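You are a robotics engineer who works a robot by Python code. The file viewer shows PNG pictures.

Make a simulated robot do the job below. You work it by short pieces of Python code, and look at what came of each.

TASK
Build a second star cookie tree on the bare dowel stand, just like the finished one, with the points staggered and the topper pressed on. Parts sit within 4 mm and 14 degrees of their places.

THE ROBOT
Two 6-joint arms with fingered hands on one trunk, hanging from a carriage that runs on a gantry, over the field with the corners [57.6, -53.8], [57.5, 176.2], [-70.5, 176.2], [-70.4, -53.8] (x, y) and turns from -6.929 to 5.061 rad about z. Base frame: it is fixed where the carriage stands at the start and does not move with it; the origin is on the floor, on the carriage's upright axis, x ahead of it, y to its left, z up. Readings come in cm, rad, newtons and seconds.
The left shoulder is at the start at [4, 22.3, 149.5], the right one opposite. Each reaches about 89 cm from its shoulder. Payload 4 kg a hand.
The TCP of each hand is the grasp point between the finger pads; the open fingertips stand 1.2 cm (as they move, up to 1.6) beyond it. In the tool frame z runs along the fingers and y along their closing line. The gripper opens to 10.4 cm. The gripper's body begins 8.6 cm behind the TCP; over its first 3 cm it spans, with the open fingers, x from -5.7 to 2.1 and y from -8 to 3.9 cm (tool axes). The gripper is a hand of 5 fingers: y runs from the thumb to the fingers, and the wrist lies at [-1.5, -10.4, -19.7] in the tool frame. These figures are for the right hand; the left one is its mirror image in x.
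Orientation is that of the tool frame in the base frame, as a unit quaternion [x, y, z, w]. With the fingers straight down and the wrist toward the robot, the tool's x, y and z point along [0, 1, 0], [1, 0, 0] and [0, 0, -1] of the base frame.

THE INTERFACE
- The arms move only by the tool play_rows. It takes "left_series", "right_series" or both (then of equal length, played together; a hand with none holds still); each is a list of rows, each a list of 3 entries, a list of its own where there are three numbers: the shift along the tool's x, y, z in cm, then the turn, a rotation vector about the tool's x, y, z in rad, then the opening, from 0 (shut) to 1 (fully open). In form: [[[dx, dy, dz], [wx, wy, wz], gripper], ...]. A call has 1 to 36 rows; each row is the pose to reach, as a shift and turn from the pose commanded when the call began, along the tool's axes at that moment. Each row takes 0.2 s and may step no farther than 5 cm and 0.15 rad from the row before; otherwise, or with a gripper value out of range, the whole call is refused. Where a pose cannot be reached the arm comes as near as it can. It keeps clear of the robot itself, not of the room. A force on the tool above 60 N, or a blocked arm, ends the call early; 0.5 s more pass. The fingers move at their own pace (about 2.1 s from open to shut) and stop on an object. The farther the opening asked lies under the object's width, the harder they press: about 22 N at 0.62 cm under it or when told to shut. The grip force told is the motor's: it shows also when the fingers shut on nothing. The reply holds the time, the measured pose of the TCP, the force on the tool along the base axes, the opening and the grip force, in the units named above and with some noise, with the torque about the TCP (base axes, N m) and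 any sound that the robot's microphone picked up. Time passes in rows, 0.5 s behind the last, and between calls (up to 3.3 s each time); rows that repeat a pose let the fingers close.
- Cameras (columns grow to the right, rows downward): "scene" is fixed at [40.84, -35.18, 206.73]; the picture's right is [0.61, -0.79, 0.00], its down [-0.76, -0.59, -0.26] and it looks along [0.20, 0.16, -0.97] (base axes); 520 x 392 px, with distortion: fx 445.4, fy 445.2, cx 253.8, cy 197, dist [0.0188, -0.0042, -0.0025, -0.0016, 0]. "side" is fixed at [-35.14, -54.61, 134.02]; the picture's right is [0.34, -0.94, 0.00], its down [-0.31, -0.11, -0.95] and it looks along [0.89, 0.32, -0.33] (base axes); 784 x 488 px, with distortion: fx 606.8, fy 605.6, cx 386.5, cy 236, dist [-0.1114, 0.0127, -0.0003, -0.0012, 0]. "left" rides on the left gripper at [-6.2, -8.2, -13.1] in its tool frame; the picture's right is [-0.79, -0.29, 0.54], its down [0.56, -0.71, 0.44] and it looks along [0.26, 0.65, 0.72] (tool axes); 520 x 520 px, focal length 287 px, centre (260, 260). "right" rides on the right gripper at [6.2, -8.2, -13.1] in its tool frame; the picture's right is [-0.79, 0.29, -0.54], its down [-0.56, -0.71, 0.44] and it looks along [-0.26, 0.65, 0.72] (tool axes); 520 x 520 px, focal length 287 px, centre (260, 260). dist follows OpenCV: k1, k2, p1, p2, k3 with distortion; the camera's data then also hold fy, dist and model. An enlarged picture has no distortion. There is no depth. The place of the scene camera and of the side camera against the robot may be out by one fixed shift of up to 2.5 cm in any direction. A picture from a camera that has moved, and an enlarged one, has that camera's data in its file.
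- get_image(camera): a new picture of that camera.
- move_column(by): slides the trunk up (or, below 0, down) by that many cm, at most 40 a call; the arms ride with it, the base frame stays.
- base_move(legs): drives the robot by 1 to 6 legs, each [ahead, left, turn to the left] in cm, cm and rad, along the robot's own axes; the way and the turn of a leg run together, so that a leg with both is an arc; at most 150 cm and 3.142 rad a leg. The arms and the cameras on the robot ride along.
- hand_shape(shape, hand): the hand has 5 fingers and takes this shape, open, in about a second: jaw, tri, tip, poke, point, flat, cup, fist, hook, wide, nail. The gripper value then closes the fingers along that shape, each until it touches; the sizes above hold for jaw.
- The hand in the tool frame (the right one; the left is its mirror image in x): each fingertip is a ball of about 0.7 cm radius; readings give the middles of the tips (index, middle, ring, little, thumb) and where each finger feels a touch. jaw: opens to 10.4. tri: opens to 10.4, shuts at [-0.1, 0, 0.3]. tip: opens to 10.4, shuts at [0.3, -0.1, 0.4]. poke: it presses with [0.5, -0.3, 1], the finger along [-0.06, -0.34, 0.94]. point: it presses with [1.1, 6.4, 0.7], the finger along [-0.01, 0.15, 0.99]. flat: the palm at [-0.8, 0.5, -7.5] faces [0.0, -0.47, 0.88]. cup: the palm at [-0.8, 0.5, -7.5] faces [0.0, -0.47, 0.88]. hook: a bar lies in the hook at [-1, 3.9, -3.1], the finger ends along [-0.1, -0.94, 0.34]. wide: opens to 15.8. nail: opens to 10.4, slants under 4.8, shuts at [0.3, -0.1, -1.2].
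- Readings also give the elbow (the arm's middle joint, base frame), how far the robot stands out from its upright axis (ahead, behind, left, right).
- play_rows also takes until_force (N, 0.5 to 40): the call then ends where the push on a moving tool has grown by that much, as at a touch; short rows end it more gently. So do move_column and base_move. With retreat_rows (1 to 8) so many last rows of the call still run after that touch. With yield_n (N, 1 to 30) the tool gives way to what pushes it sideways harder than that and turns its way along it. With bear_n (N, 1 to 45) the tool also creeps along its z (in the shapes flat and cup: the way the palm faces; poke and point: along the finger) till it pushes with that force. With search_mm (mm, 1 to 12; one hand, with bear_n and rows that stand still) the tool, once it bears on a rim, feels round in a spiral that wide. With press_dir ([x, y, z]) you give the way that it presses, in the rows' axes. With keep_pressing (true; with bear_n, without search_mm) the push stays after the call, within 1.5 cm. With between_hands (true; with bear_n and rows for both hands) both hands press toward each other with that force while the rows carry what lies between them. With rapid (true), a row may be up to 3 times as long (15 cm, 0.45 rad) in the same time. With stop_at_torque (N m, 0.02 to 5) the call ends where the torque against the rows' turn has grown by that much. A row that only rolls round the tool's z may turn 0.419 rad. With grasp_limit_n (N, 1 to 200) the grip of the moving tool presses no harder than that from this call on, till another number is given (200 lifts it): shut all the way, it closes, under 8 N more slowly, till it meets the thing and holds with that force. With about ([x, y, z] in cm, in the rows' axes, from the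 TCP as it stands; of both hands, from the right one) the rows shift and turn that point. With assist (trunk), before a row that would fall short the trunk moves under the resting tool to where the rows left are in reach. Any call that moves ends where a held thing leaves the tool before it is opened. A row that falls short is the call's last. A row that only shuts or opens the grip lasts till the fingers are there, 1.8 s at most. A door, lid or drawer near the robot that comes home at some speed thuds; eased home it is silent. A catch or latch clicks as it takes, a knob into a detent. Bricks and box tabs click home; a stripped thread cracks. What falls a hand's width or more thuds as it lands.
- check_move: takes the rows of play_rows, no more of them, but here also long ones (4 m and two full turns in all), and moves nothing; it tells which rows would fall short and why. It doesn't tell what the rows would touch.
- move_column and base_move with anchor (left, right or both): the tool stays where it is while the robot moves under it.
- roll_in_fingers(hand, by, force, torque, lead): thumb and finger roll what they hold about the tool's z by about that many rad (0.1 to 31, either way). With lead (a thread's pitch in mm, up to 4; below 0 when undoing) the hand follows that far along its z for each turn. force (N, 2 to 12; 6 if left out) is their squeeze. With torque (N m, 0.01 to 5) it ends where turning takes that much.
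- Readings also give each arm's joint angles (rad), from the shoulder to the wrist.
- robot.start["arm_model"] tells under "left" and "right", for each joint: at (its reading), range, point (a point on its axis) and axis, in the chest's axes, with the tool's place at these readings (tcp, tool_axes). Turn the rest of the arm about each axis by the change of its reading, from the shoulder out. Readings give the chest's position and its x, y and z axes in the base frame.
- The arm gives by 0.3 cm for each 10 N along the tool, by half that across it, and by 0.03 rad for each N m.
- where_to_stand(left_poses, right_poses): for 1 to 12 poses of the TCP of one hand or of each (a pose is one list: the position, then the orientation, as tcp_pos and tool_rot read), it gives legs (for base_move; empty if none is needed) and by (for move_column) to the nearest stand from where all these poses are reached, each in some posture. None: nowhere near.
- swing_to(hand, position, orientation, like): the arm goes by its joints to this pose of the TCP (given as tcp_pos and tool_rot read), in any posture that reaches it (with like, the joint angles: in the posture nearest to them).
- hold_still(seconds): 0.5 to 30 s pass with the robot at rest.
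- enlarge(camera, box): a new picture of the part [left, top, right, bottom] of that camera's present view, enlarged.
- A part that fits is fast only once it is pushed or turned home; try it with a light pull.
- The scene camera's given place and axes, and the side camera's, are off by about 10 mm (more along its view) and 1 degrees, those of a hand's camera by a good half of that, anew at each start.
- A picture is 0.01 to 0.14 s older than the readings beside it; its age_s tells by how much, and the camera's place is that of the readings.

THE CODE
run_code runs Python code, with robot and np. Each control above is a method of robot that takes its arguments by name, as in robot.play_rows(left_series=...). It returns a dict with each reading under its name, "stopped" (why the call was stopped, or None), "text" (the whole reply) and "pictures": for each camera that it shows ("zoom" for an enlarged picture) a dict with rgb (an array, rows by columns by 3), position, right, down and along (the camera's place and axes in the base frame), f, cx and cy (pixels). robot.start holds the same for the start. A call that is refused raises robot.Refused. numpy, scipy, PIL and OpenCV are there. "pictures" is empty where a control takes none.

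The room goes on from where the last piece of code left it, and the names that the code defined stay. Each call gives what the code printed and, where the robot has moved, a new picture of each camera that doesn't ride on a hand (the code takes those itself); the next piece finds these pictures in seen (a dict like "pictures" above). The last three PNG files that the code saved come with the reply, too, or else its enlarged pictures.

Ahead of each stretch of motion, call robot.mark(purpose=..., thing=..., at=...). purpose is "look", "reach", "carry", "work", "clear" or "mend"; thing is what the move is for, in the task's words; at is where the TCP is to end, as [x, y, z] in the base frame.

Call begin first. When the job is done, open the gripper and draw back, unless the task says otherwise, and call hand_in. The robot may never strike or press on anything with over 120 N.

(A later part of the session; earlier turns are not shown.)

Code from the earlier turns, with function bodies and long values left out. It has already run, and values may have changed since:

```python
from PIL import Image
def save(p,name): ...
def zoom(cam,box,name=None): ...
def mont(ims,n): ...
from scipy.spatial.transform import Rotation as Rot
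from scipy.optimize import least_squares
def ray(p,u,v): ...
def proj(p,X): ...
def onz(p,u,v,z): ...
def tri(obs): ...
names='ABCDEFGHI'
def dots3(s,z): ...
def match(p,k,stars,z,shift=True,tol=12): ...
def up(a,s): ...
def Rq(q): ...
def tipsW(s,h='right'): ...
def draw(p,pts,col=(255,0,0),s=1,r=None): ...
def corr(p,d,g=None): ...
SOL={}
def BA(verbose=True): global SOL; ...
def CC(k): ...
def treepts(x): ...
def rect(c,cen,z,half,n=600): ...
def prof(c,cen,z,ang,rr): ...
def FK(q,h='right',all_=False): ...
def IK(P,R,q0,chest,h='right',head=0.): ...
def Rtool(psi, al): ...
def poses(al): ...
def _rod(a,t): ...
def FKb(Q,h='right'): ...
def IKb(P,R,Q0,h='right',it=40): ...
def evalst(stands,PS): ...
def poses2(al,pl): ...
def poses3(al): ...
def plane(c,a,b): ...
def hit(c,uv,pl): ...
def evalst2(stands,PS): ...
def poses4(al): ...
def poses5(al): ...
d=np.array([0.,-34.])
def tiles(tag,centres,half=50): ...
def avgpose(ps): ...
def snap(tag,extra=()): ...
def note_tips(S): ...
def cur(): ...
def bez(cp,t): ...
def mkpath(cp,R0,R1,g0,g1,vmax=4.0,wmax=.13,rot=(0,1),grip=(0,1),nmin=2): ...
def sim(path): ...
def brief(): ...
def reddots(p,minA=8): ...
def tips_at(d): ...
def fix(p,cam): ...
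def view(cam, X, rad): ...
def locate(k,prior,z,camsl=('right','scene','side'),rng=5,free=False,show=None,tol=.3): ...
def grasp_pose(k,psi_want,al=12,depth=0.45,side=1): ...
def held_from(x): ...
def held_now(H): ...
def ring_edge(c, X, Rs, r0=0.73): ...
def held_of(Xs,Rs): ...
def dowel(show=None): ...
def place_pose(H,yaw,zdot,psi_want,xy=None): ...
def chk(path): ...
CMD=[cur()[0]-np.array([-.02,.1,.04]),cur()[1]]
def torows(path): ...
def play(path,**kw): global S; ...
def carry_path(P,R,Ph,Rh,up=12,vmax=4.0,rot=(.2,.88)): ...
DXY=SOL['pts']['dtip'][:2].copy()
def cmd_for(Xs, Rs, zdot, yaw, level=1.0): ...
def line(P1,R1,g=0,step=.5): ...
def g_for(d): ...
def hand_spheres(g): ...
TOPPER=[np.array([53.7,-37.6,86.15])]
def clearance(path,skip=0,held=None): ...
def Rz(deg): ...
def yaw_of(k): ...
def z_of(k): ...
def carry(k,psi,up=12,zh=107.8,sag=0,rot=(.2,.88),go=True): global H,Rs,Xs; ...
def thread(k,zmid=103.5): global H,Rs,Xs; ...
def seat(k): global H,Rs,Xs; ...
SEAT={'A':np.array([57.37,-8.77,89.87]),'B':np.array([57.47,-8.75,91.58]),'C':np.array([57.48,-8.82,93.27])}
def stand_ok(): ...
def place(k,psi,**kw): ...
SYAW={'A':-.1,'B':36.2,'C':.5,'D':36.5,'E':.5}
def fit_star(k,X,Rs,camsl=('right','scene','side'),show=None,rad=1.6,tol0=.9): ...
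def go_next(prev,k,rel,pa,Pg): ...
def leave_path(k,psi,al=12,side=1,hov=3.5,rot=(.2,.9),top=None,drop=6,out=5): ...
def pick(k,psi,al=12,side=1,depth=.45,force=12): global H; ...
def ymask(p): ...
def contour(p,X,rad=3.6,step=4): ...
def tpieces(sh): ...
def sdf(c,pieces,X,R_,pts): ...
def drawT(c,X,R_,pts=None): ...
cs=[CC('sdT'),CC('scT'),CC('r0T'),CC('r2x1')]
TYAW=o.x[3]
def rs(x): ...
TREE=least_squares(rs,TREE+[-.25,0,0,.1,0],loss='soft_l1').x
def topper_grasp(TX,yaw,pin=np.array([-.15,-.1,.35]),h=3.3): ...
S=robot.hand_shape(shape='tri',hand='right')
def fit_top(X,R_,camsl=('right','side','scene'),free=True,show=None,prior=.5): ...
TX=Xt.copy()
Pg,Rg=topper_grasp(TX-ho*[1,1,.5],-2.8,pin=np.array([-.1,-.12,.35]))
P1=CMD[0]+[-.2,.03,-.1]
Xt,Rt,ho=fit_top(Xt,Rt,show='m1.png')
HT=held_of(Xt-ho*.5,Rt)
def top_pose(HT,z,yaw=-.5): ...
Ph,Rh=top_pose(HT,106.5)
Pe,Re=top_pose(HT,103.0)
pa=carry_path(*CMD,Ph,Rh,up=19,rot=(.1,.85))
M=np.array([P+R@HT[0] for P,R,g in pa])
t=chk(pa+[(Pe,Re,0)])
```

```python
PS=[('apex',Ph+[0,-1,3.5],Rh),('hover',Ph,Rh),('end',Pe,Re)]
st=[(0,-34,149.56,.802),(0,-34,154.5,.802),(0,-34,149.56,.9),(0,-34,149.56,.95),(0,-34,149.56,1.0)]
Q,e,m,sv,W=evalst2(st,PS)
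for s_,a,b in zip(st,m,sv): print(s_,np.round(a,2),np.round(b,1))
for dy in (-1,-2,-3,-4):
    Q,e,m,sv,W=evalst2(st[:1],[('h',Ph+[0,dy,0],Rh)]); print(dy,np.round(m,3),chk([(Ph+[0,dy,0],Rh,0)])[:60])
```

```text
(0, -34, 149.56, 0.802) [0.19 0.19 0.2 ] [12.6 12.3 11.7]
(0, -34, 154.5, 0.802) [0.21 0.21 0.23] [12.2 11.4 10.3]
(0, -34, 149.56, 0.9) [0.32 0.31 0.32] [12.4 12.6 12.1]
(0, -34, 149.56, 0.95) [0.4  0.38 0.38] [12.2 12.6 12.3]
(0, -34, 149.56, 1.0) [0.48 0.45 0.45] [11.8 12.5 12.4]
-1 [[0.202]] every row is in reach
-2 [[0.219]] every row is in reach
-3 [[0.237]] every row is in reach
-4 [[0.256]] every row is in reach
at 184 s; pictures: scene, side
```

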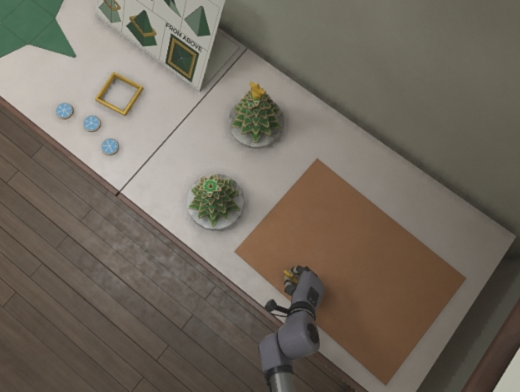

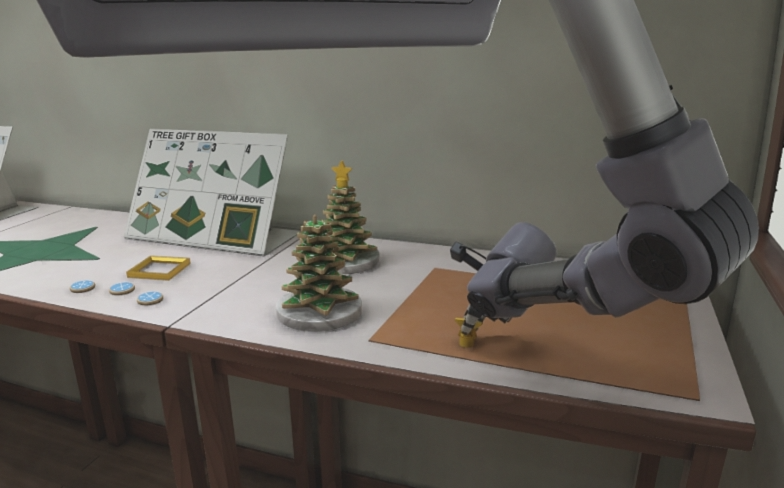

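```python
Ph,Rh=top_pose(HT,107.6); B0=np.array([0.02,-34.0,0]); Rb=Rot.from_rotvec([0,0,-.15]).as_matrix()
P1,R1=B0+Rb@(Ph-B0),Rb@Rh
pa=mkpath([CMD[0],CMD[0]+[0,0,13],P1+[-2,-11,0],P1],CMD[1],R1,0,0,rot=(.1,.95)); sim(pa); clearance(pa,skip=1)
M=np.array([P+R@HT[0] for P,R,g in pa]); print(np.round(np.c_[np.linalg.norm(M[:,:2]-DXY,axis=1),M[:,2]],1).tolist())
t=chk(pa); print(t); assert t.startswith('every')
robot.mark(purpose='carry',thing='topper',at=np.round(top_pose(HT,103.4)[0],1).tolist())
play(pa)
Xt,Rt,ho=fit_top(*held_now(HT),show='m1.png'); HT=held_of(Xt-ho*.5,Rt)
assert Xt[2]>106.8 and not S['stopped']
S=robot.base_move(legs=[[0,0,.15]]); brief(); CMD[:]=[a.copy() for a in cur()]
Xt,Rt,ho=fit_top(*held_now(HT),show='m2.png'); HT=held_of(Xt,Rt); print('off axis',np.round(Xt[:2]-DXY,2)); stand_ok(); dowel()
```

```text
rows 12 err 0.00 margin 0.38 sv 7.9 elbow y -65.8 max dq 0.13
clearance {'dowel': 9.6, 'model': 21.3, 'sill': 31.1, 'stack': 8.8}
[[28.9, 87.4], [28.7, 89.5], [28.2, 92.2], [27.2, 95.3], [25.5, 98.4], [23.3, 101.4], [20.5, 103.8], [17.6, 105.6], [14.7, 106.8], [12.3, 107.4], [10.4, 107.6], [9.4, 107.6]]
every row is in reach
t 186.5 stopped None tcp [60.59, -17.56, 111.08] F [-0.4, -0.1, 0.0] w 0.58 gf 19.6 tips [0.59, 0.96, 0.45] [-0.02, -0.78, 0.23] chest z 149.59
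  > right_touch: [[0.78, 0.44, 0.38], [-1.0, 0.42, 0.31], -, -, [-0.02, -0.24, 0.14]]
  > right joints allow a turn about the tool's z of: [1.222, -3.142]
  miss [ 0.15  0.18 -0.04] [-0.19  0.44 -0.08]
topper mouth [ 60.44 -17.78 107.77] +- [0.04 0.02 0.02] yaw -9.9 axis deg [ 1.3 -0.2] pts [137, 21, 15] [225, 81, 34] marks 0 hand off [-0.2  -0.11  0.31]
t 187.7 stopped None tcp [57.44, -8.75, 111.22] F [0.5, 0.7, -0.4] w 0.57 gf 20.0 tips [0.62, 0.91, 0.31] [-0.02, -0.78, 0.23] chest z 149.59
  > right_touch: [[0.7, 0.46, 0.32], [-1.0, 0.38, 0.31], -, -, [-0.02, -0.21, 0.26]]
topper mouth [ 57.39  -8.97 107.74] +- [0.02 0.01 0.01] yaw -1.6 axis deg [0.8 0.3] pts [138, 63, 7] [221, 105, 25] marks 8 hand off [-0.1  -0.06  0.1 ]
off axis [-0.05 -0.2 ]
stand check [0.01 0.01 0.02 0.02 0.02 0.03 0.03]
dowel edges in side view [[-0.37, 0.4], [-0.45, 0.42], [-1.03, 1.2], None, [-1.2, 0.0]]
at 188 s; pictures: scene, side, m1.png, m2.png
```

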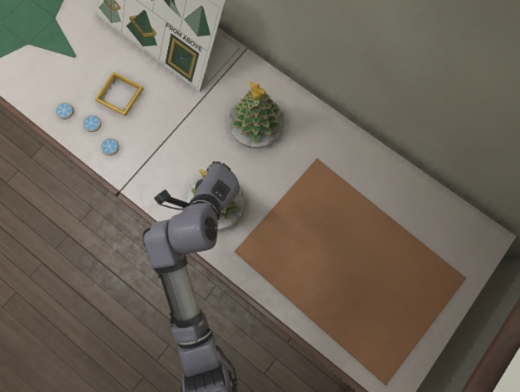

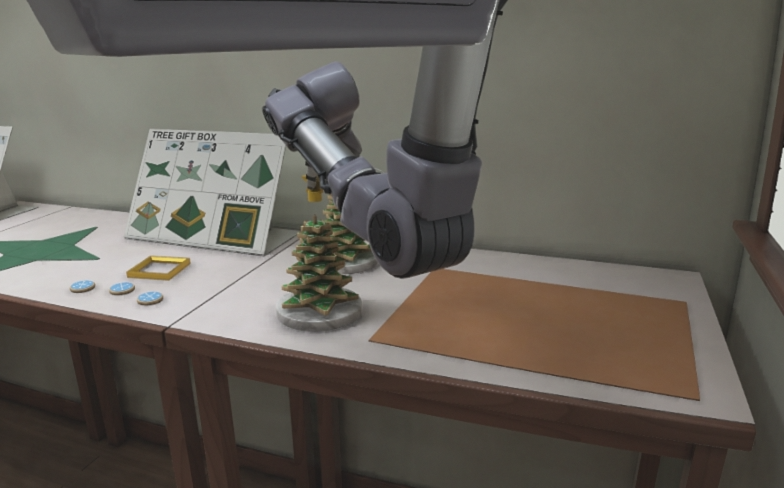

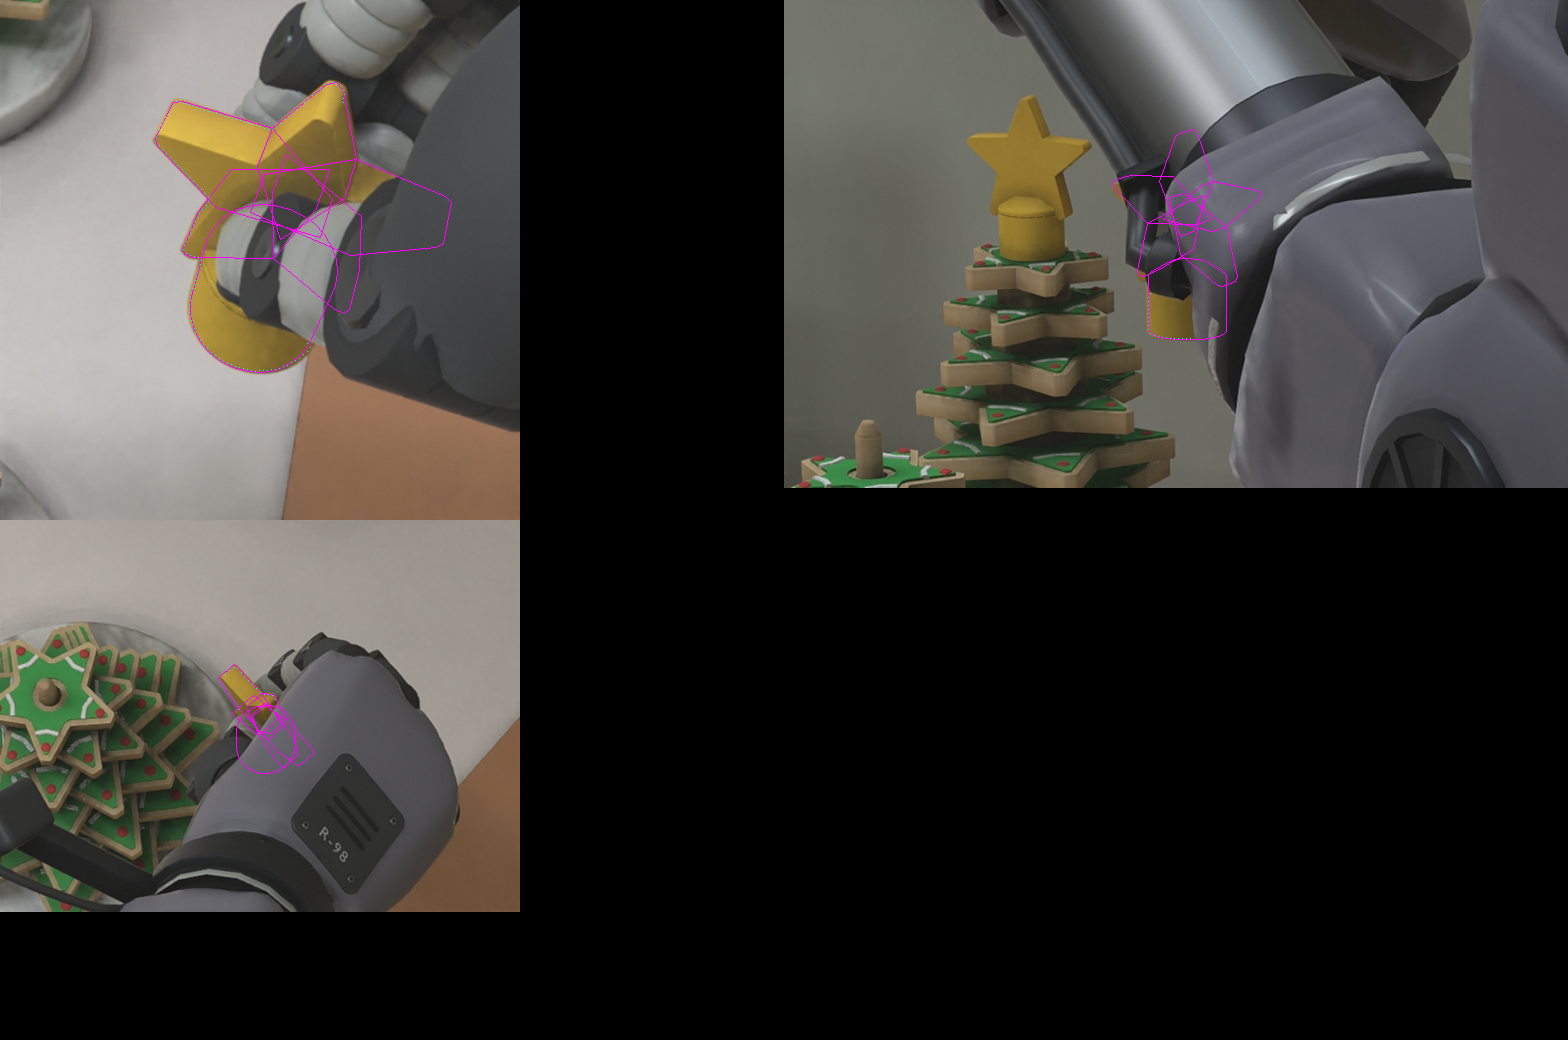

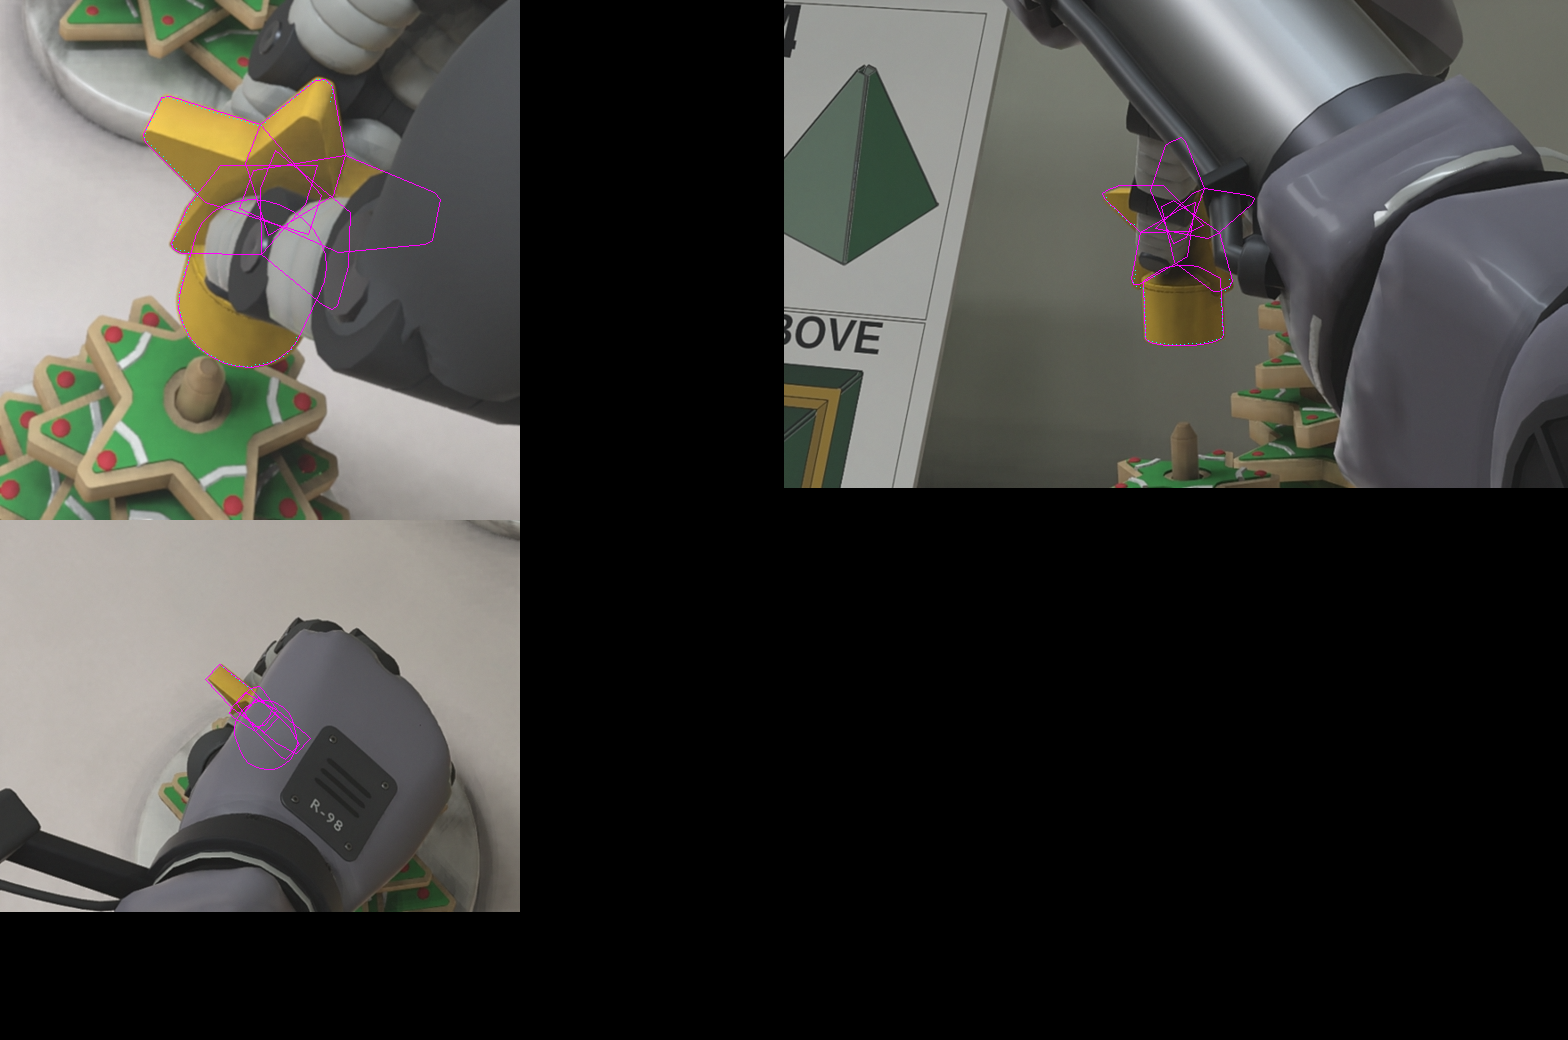

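```python
DXY=np.array([57.45,-8.77])
def cmd_top(Xt,Rt,z,yaw=-1,level=1.):
    dR=Rot.from_rotvec(level*Rot.from_matrix(Rz(yaw)@Rt.T).as_rotvec()).as_matrix()
    P,R=cur(); Pn=np.r_[DXY,z]+dR@(P-Xt)
    return CMD[0]+(Pn-P),dR@CMD[1]
P1,R1=cmd_top(Xt,Rt,105.35)
play(mkpath([CMD[0],np.r_[P1[:2],CMD[0][2]-.8],P1],CMD[1],R1,0,0,vmax=.8))
Xt,Rt,ho=fit_top(*held_now(HT),show='m2.png'); HT=held_of(Xt,Rt); print('off axis',np.round(Xt[:2]-DXY,2))
```

```text
t 188.9 stopped None tcp [57.43, -8.55, 108.82] F [0.2, -0.5, -0.3] w 0.57 gf 20.2 tips [0.62, 0.91, 0.31] [-0.02, -0.78, 0.23] chest z 149.59
  > right_touch: [[0.81, 0.53, 0.38], [-0.98, 0.43, 0.3], -, -, [0.07, -0.26, 0.23]]
  > right joints allow a turn about the tool's z of: [1.396, -3.142]
  miss [-0.02  0.02 -0.01] [ 0.11  0.06 -0.02]
topper mouth [ 57.47  -8.68 105.32] +- [0.02 0.01 0.01] yaw -0.7 axis deg [ 0.  -0.3] pts [137, 63, 8] [223, 137, 26] marks 10 hand off [-0.08 -0.02  0.16]
off axis [0.02 0.09]
at 189 s; pictures: scene, side, m2.png
```

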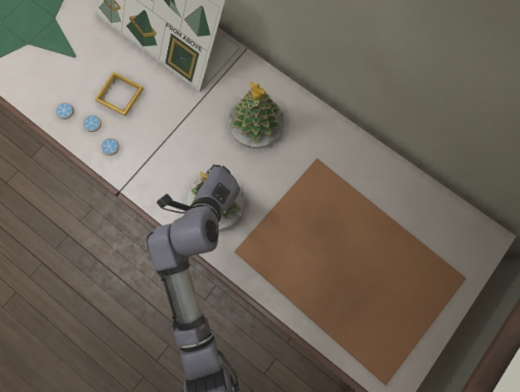

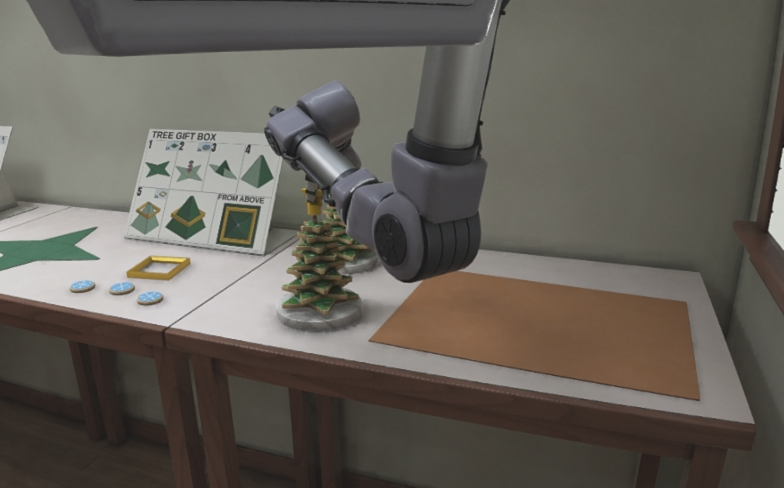

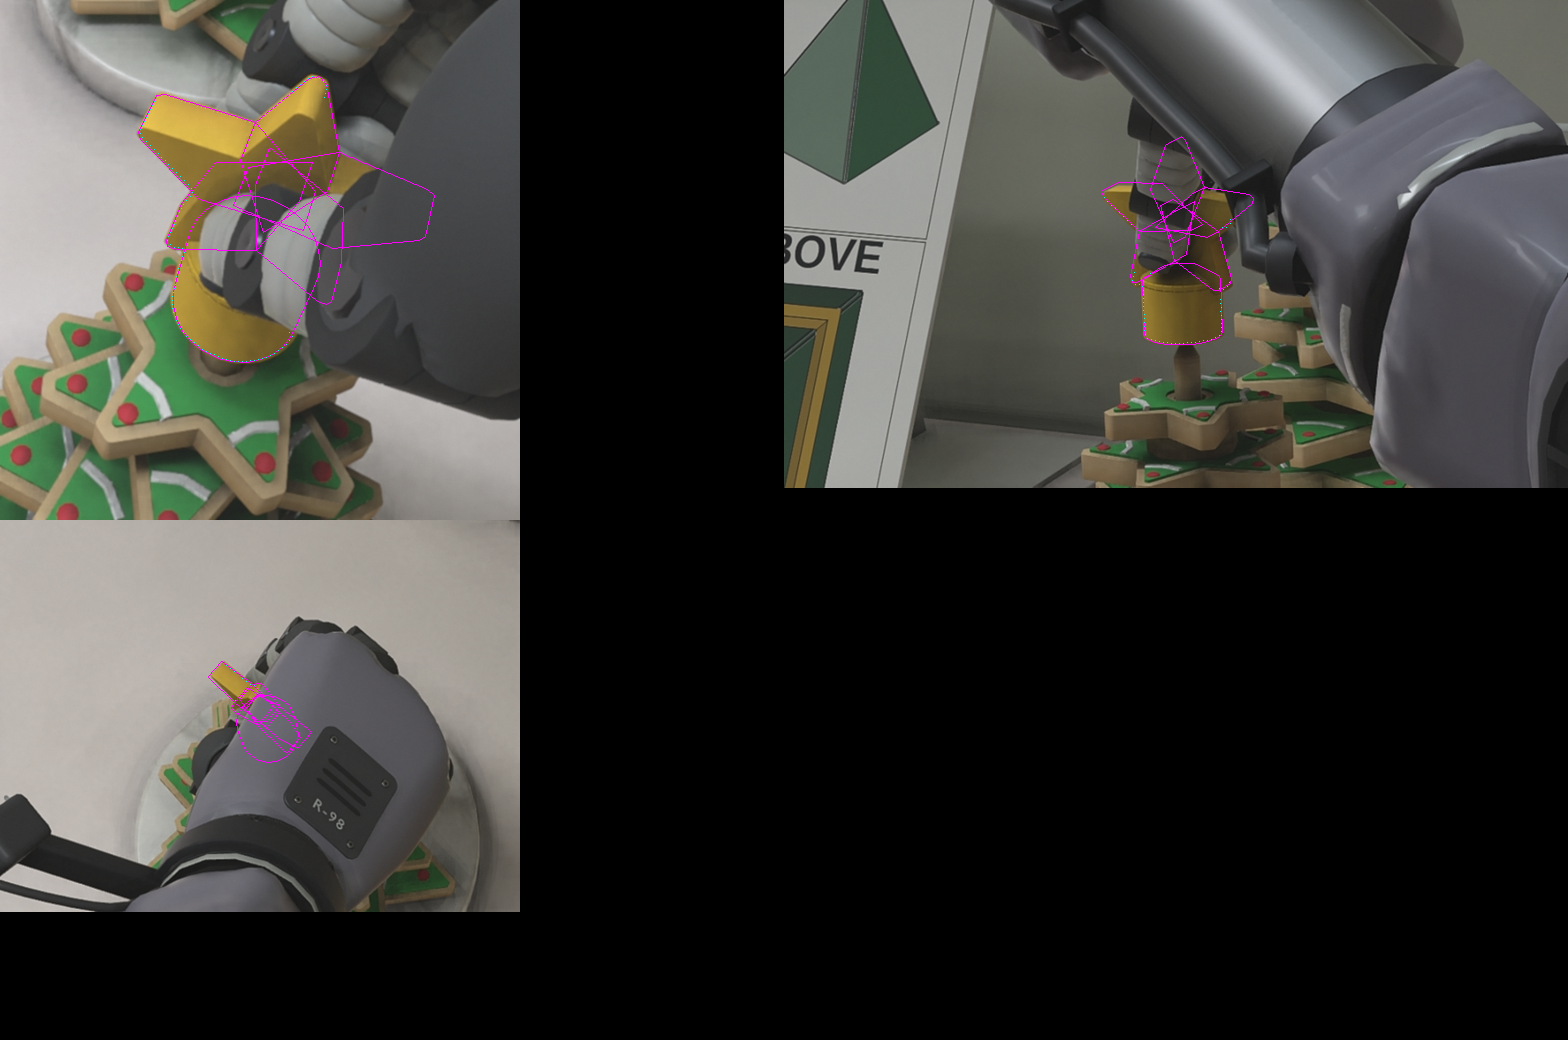

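```python
robot.mark(purpose='work',thing='topper',at=np.round(top_pose(HT,103.4)[0],1).tolist())
P1,R1=cmd_top(Xt,Rt,105.1,level=0); pa=[(P1,R1,0)]+[(P1-[0,0,.2*i],R1,0) for i in range(1,10)]
H0=HT; play(pa,until_force=5)
Xt,Rt,ho=fit_top(*held_now(HT),show='m2.png'); HT=held_of(Xt,Rt); print('off axis',np.round(Xt[:2]-DXY,2),'slip',np.round(HT[0]-H0[0],2)); stand_ok()
```

```text
t 191.3 stopped None tcp [57.39, -8.66, 106.9] F [-0.4, 0.6, 3.6] w 0.6 gf 20.5 tips [0.62, 0.91, 0.31] [-0.02, -0.78, 0.23] chest z 149.6
  > right_touch: [[0.77, 0.48, 0.39], [-0.98, 0.47, 0.38], -, -, [-0.03, -0.29, 0.23]]
  > right joints allow a turn about the tool's z of: [1.571, -3.316]
  > heard: snap
  miss [-0.03 -0.01  0.09] [ 0.   -0.2  -0.07]
topper mouth [ 57.52  -8.72 103.47] +- [0.02 0.01 0.02] yaw -1.1 axis deg [-0.7 -0.4] pts [133, 47, 13] [221, 134, 27] marks 11 hand off [-0.11 -0.07  0.12]
off axis [0.07 0.05] slip [ 0.1   0.08 -0.03]
stand check [0.01 0.01 0.02 0.02 0.02 0.03 0.03]
at 191 s; pictures: scene, side, m2.png
```

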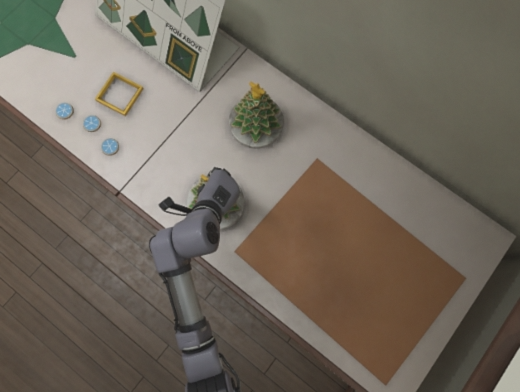

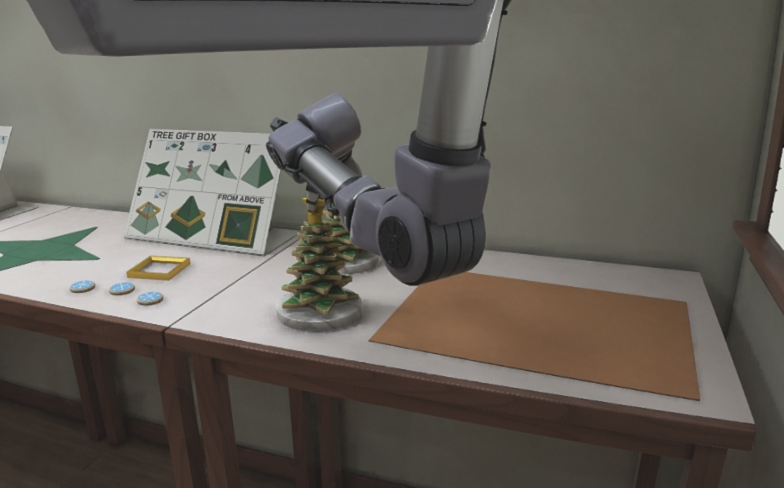

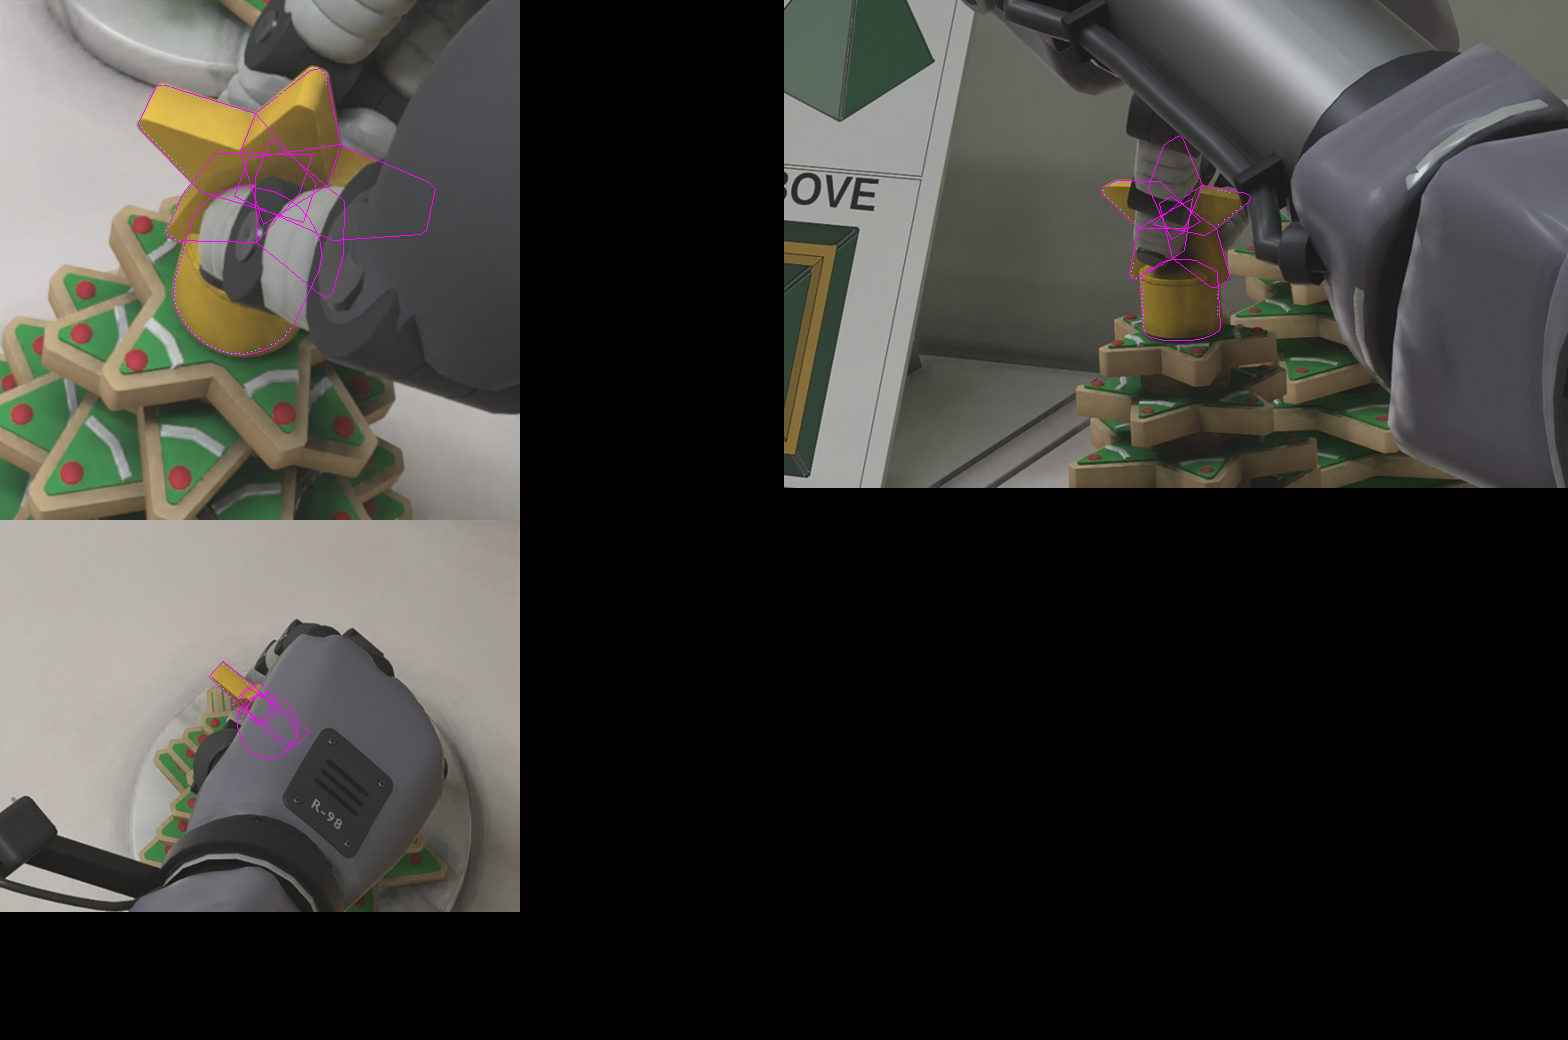

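```python
P0,R0=CMD[0].copy(),CMD[1].copy()
play([(P0-[0,0,d],R0,0) for d in (.1,.2,.27,.27,.27)],until_force=10)
Xa,Ra,ho=fit_top(Xt,Rt); Fz=S['right_mean force'][2] if 'right_mean force' in S else S['right_force'][2]
P0=CMD[0].copy(); lift=Fz/30+.17; print('lift',lift)
play([(P0+[0,0,lift*f],R0,0) for f in (.35,.7,1,1,1)])
Xt,Rt,ho=fit_top(Xa,Ra,show='m2.png'); print('rose by',round(Xt[2]-Xa[2],2)); stand_ok()
```

```text
t 192.5 stopped None tcp [57.42, -8.67, 106.87] F [0.4, -0.2, 7.7] w 0.64 gf 19.8 tips [0.62, 0.91, 0.31] [0.03, -0.74, 0.17] chest z 149.59
  > left_mean force: [0.29, 0.03, 0.04]
  > right_mean force: [-0.86, 0.56, 7.42]
  > right_touch: [[0.73, 0.58, 0.28], [-0.97, 0.41, 0.46], -, -, [0.05, -0.29, 0.25]]
  > right joints allow a turn about the tool's z of: [1.571, -3.316]
  miss [ 0.   -0.01  0.31] [ 0.34 -0.28 -0.15]
topper mouth [ 57.54  -8.71 103.46] +- [0.02 0.01 0.02] yaw -1.6 axis deg [-0.6 -0.3] pts [136, 52, 14] [221, 138, 28] marks 11 hand off [-0.11 -0.07  0.13]
lift 0.41733333333333333
t 193.6 stopped None tcp [57.38, -8.68, 106.91] F [2.0, 1.9, 0.9] w 0.64 gf 20.0 tips [0.62, 0.91, 0.31] [-0.05, -0.76, 0.19] chest z 149.58
  > left_mean force: [0.21, -0.09, 0.06]
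  > right_mean force: [1.36, 1.78, 1.79]
  > right_touch: [[0.73, 0.55, 0.37], [-1.02, 0.39, 0.3], -, -, [-0.06, -0.29, 0.23]]
  > right joints allow a turn about the tool's z of: [1.571, -3.316]
  miss [-0.04 -0.02 -0.15] [-0.    0.18  0.02]
topper mouth [ 57.53  -8.72 103.48] +- [0.02 0.01 0.02] yaw -1.0 axis deg [-0.4 -0.3] pts [138, 42, 10] [224, 135, 27] marks 10 hand off [-0.02 -0.11  0.09]
rose by 0.03
stand check [0.01 0.01 0.01 0.02 0.02 0.03 0.03]
at 194 s; pictures: scene, side, m2.png
```

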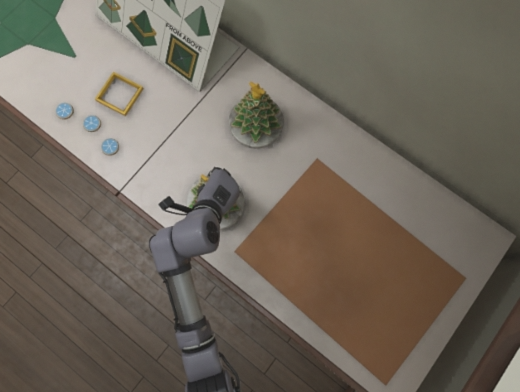

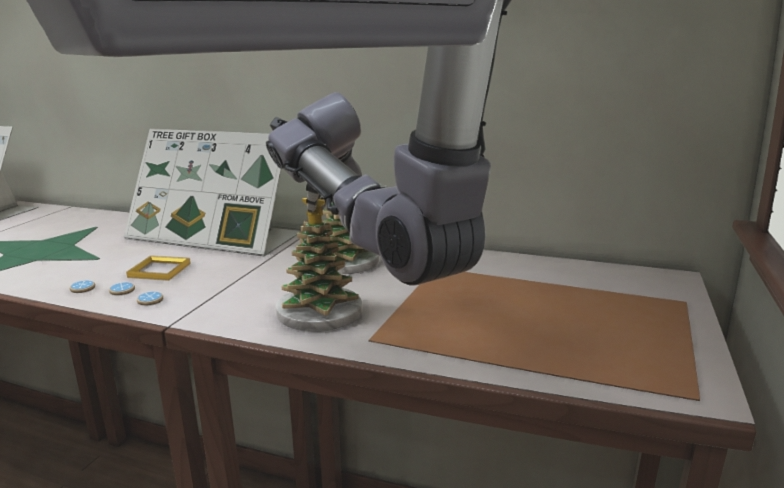

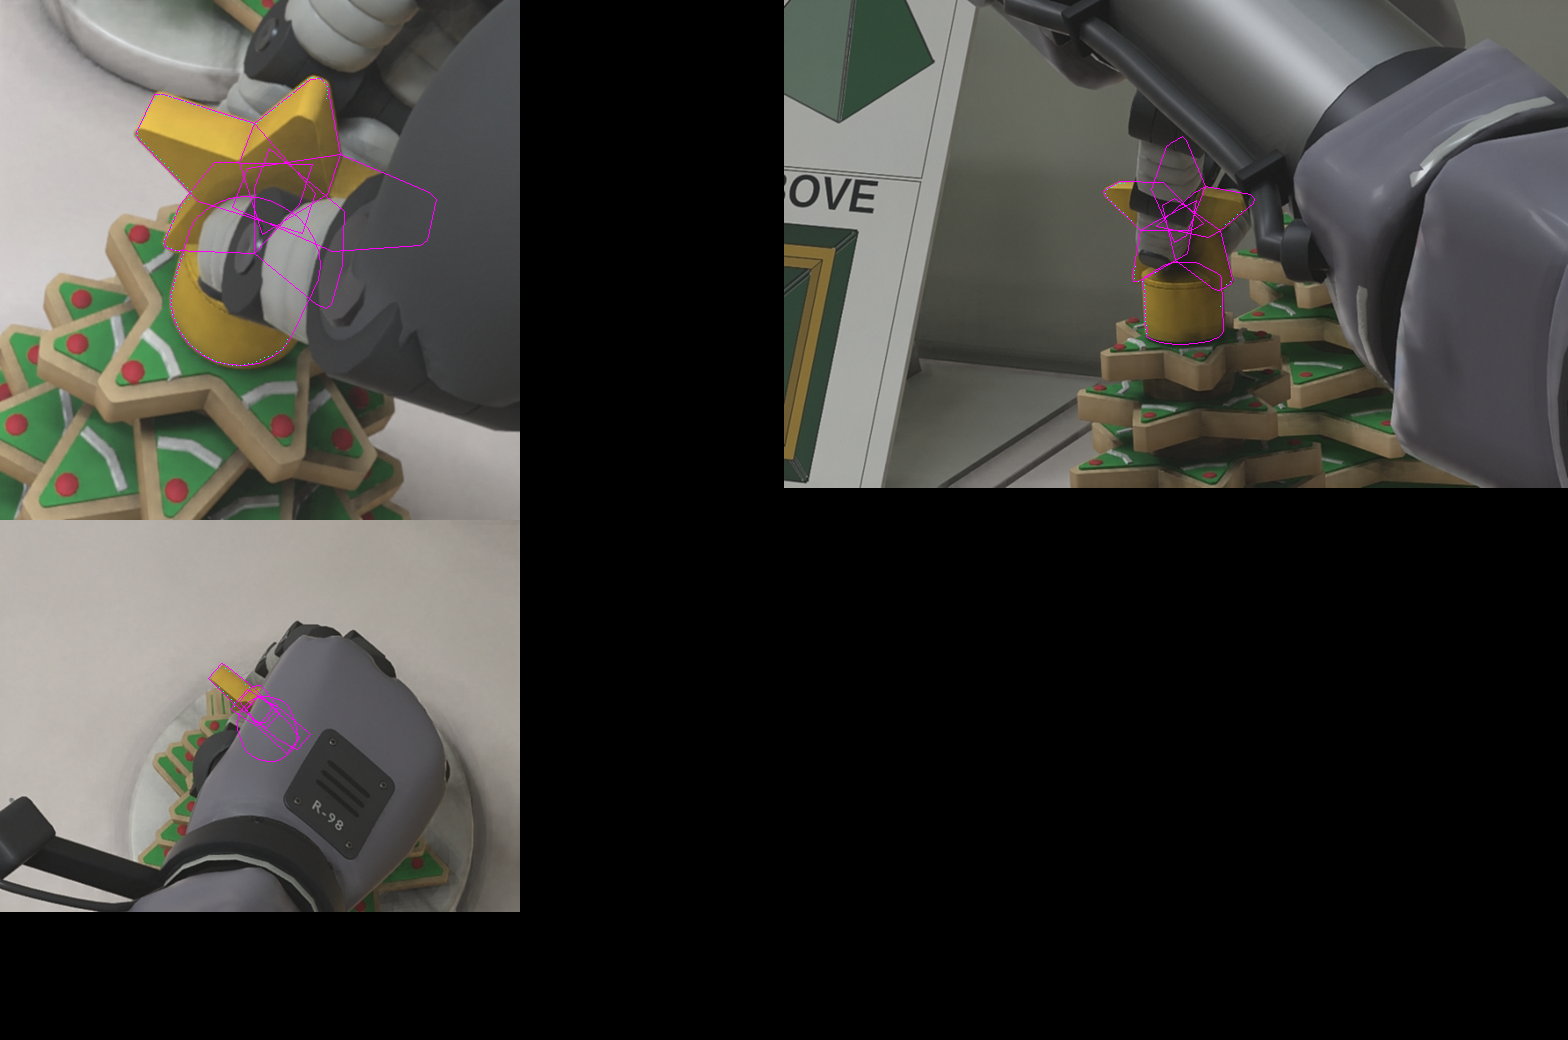

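```python
P0,R0=CMD[0].copy(),CMD[1].copy()
play([(P0+np.array([.04,.06,.3])*f,R0,0) for f in (.5,1,1,1)])
Xt,Rt,ho=fit_top(Xa,Ra,show='m2.png'); print('rose by',round(Xt[2]-Xa[2],2)); stand_ok()
```

```text
t 194.5 stopped None tcp [57.38, -8.66, 106.94] F [1.8, 1.7, -3.4] w 0.64 gf 20.1 tips [0.62, 0.91, 0.31] [-0.05, -0.76, 0.19] chest z 149.58
  > left_mean force: [-0.01, 0.22, 0.24]
  > right_mean force: [2.18, 1.16, -3.39]
  > right_touch: [[0.69, 0.52, 0.3], [-0.97, 0.36, 0.38], -, -, [0.0, -0.38, 0.24]]
  > right joints allow a turn about the tool's z of: [1.571, -3.316]
  miss [-0.07 -0.06 -0.38] [-0.17  0.3  -0.04]
topper mouth [ 57.52  -8.72 103.47] +- [0.02 0.01 0.02] yaw -2.1 axis deg [-0.7 -0.4] pts [137, 48, 14] [217, 135, 27] marks 9 hand off [-0.06 -0.06  0.13]
rose by 0.01
stand check [0.01 0.01 0.02 0.02 0.02 0.03 0.03]
at 195 s; pictures: scene, side, m2.png
```

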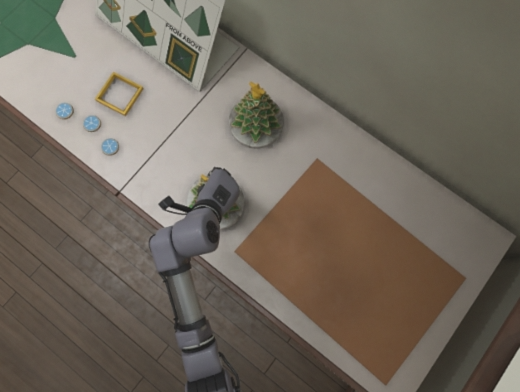

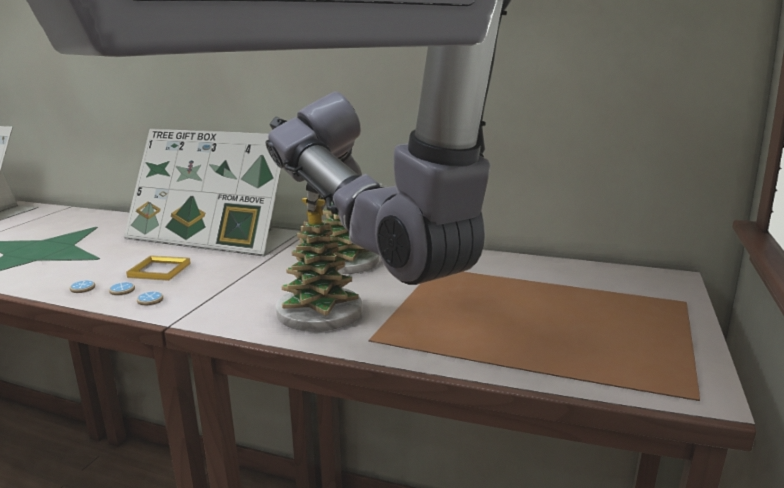

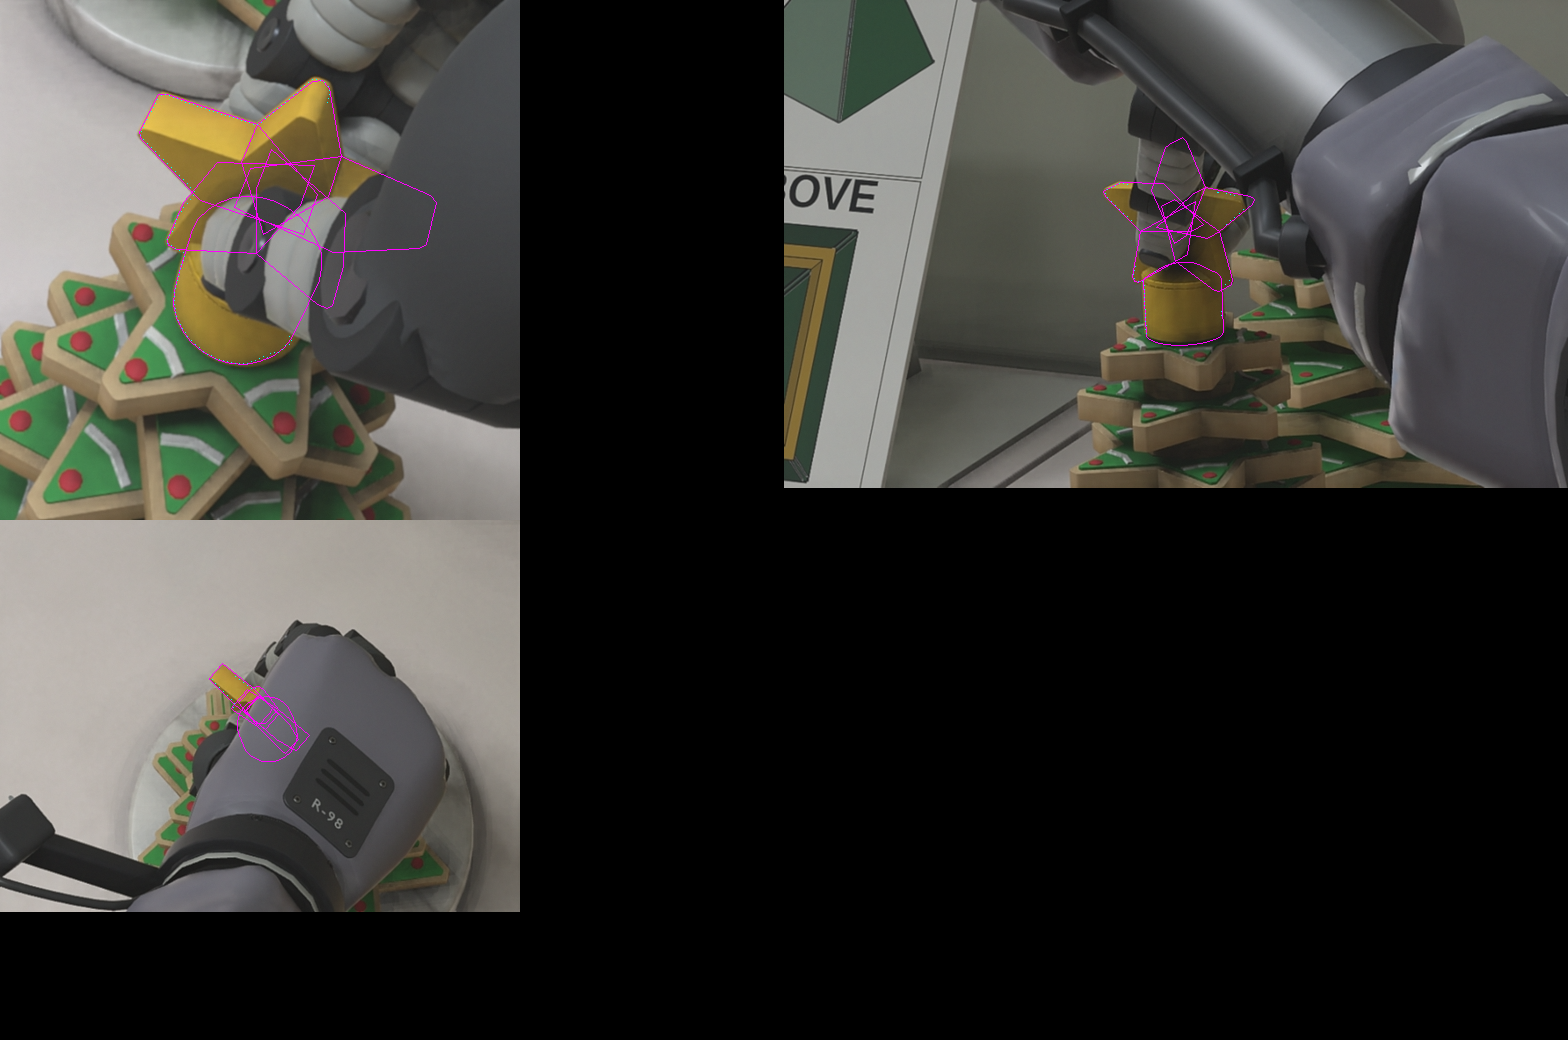

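```python
P0,R0=CMD[0]-[0,0,.2],CMD[1].copy(); Pend=np.array([60.,-32,113])
robot.mark(purpose='clear',thing='topper',at=Pend.tolist())
pa=[(P0,R0,.1),(P0,R0,.3),(P0,R0,.4)]+mkpath([P0,P0+[0,-1.5,6],P0+[0,-8,8],Pend],R0,R0,.4,1,grip=(.05,.95))
sim(pa); t=chk(pa); print(t); assert t.startswith('every')
play(pa)
# every layer of the new tree, from the two fixed cameras
cs=[view('scene',np.r_[DXY,97],9),view('side',np.r_[DXY,93],9),view('side',np.r_[DXY,103],9)]; ds=[reddots(c)[:,:2]+.5 for c in cs]
for i,k in enumerate(names):
    r=SOL['stars'][k][3]; x0=np.array([*SEAT[k],np.radians(SYAW[k])]); W_=dots3([x0[0],x0[1],x0[3],r],x0[2]); M=[]
    for c,d in zip(cs,ds):
        for j in range(5):
            D=np.linalg.norm(d-proj(c,W_[j]),axis=1)*((W_[j]-c['position'])@c['along'])/c['f']
            if D.min()<.2: M.append((c,j,d[D.argmin()]))
    x=least_squares(lambda x:np.concatenate([proj(c,dots3([x[0],x[1],x[3],r],x[2])[j])-uv for c,j,uv in M]),x0,loss='soft_l1').x
    print(k,'dots',len(M),'off axis mm',np.round(10*np.linalg.norm(x[:2]-DXY),1),'height vs model mm',round(10*(x[2]-TREE[3]-i*TREE[4]),1),'turn vs model deg',round((np.degrees(x[3]-TREE[2])-36*i+36)%72-36,1))
Xt,Rt,ho=fit_top(Xt,Rt,camsl=('side','scene'))
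a=zoom('side',[235,150,425,340]); b=zoom('scene',[175,75,300,235])
Image.fromarray(up(a['rgb'],1.6)).save('m1.png'); Image.fromarray(up(b['rgb'],2)).save('m2.png')
cT2=fix(zoom('scene',[213,78,299,150]),'scene'); d=reddots(cT2)[:,:2]+.5
print('model tree unchanged, px:',np.median(np.linalg.norm(d[:,None]-proj(cT2,treepts(TREE))[None],axis=2).min(1)))
```

```text
rows 13 err 3.04 margin 0.24 sv 0.0 elbow y -68.7 max dq 0.57
right hand would fall short: row 11, 12, 13 (row 11: the arm can't take that pose from this posture; short by 0.5 cm and 0.0 rad; the last pose is in reach with the trunk moved by 5.0 cm; with assist the robot looks for a place from which the rows are in reach)
Traceback (most recent call last):
  File "code75", line 5, in <module>
    sim(pa); t=chk(pa); print(t); assert t.startswith('every')
                                         ~~~~~~~~~~~~^^^^^^^^^
AssertionError
at 195 s; pictures: scene, side
```

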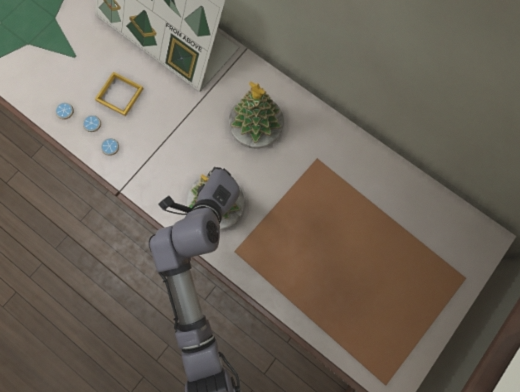

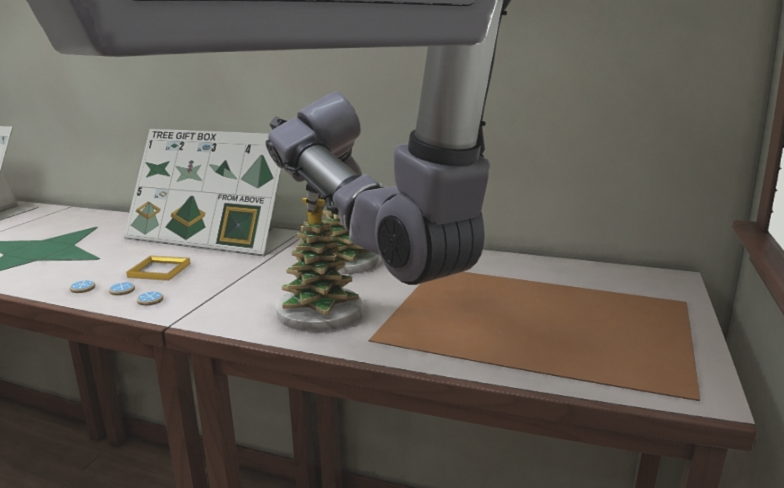

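```python
Pend=np.array([66.,-27,110])
pa=[(P0,R0,.1),(P0,R0,.3),(P0,R0,.4)]+mkpath([P0,P0+[0,-2,6],P0+[0,-8,6],Pend],R0,R0,.4,1,grip=(.05,.95))
sim(pa); print(chk(pa)); print(np.round([p[0]-P0 for p in pa],1).tolist())
TOPPER.append(np.r_[DXY,0]); 
for P,R,g in pa[3:]:
    sp=hand_spheres(g); C=P+sp[:,:3]@R.T-Xt
    d=np.linalg.norm(np.maximum(np.abs(C-[0,0,3])-[.4,2.35,2.9],0),axis=1)-sp[:,3]; print(round(d[:16].min(),1),end=' ')
TOPPER.clear()
```

```text
rows 11 err 0.00 margin 0.38 sv 6.4 elbow y -63.8 max dq 0.19
every row is in reach
[[0.0, 0.0, 0.0], [0.0, 0.0, 0.0], [0.0, 0.0, 0.0], [0.0, -0.6, 1.3], [0.1, -2.2, 3.4], [0.8, -5.3, 4.8], [2.3, -8.9, 4.9], [4.2, -12.3, 4.5], [6.1, -15.2, 3.8], [7.7, -17.3, 3.3], [8.6, -18.4, 3.0]]
1.3 2.1 3.4 6.0 9.0 11.8 14.0 15.2
at 195 s; pictures: scene, side
```

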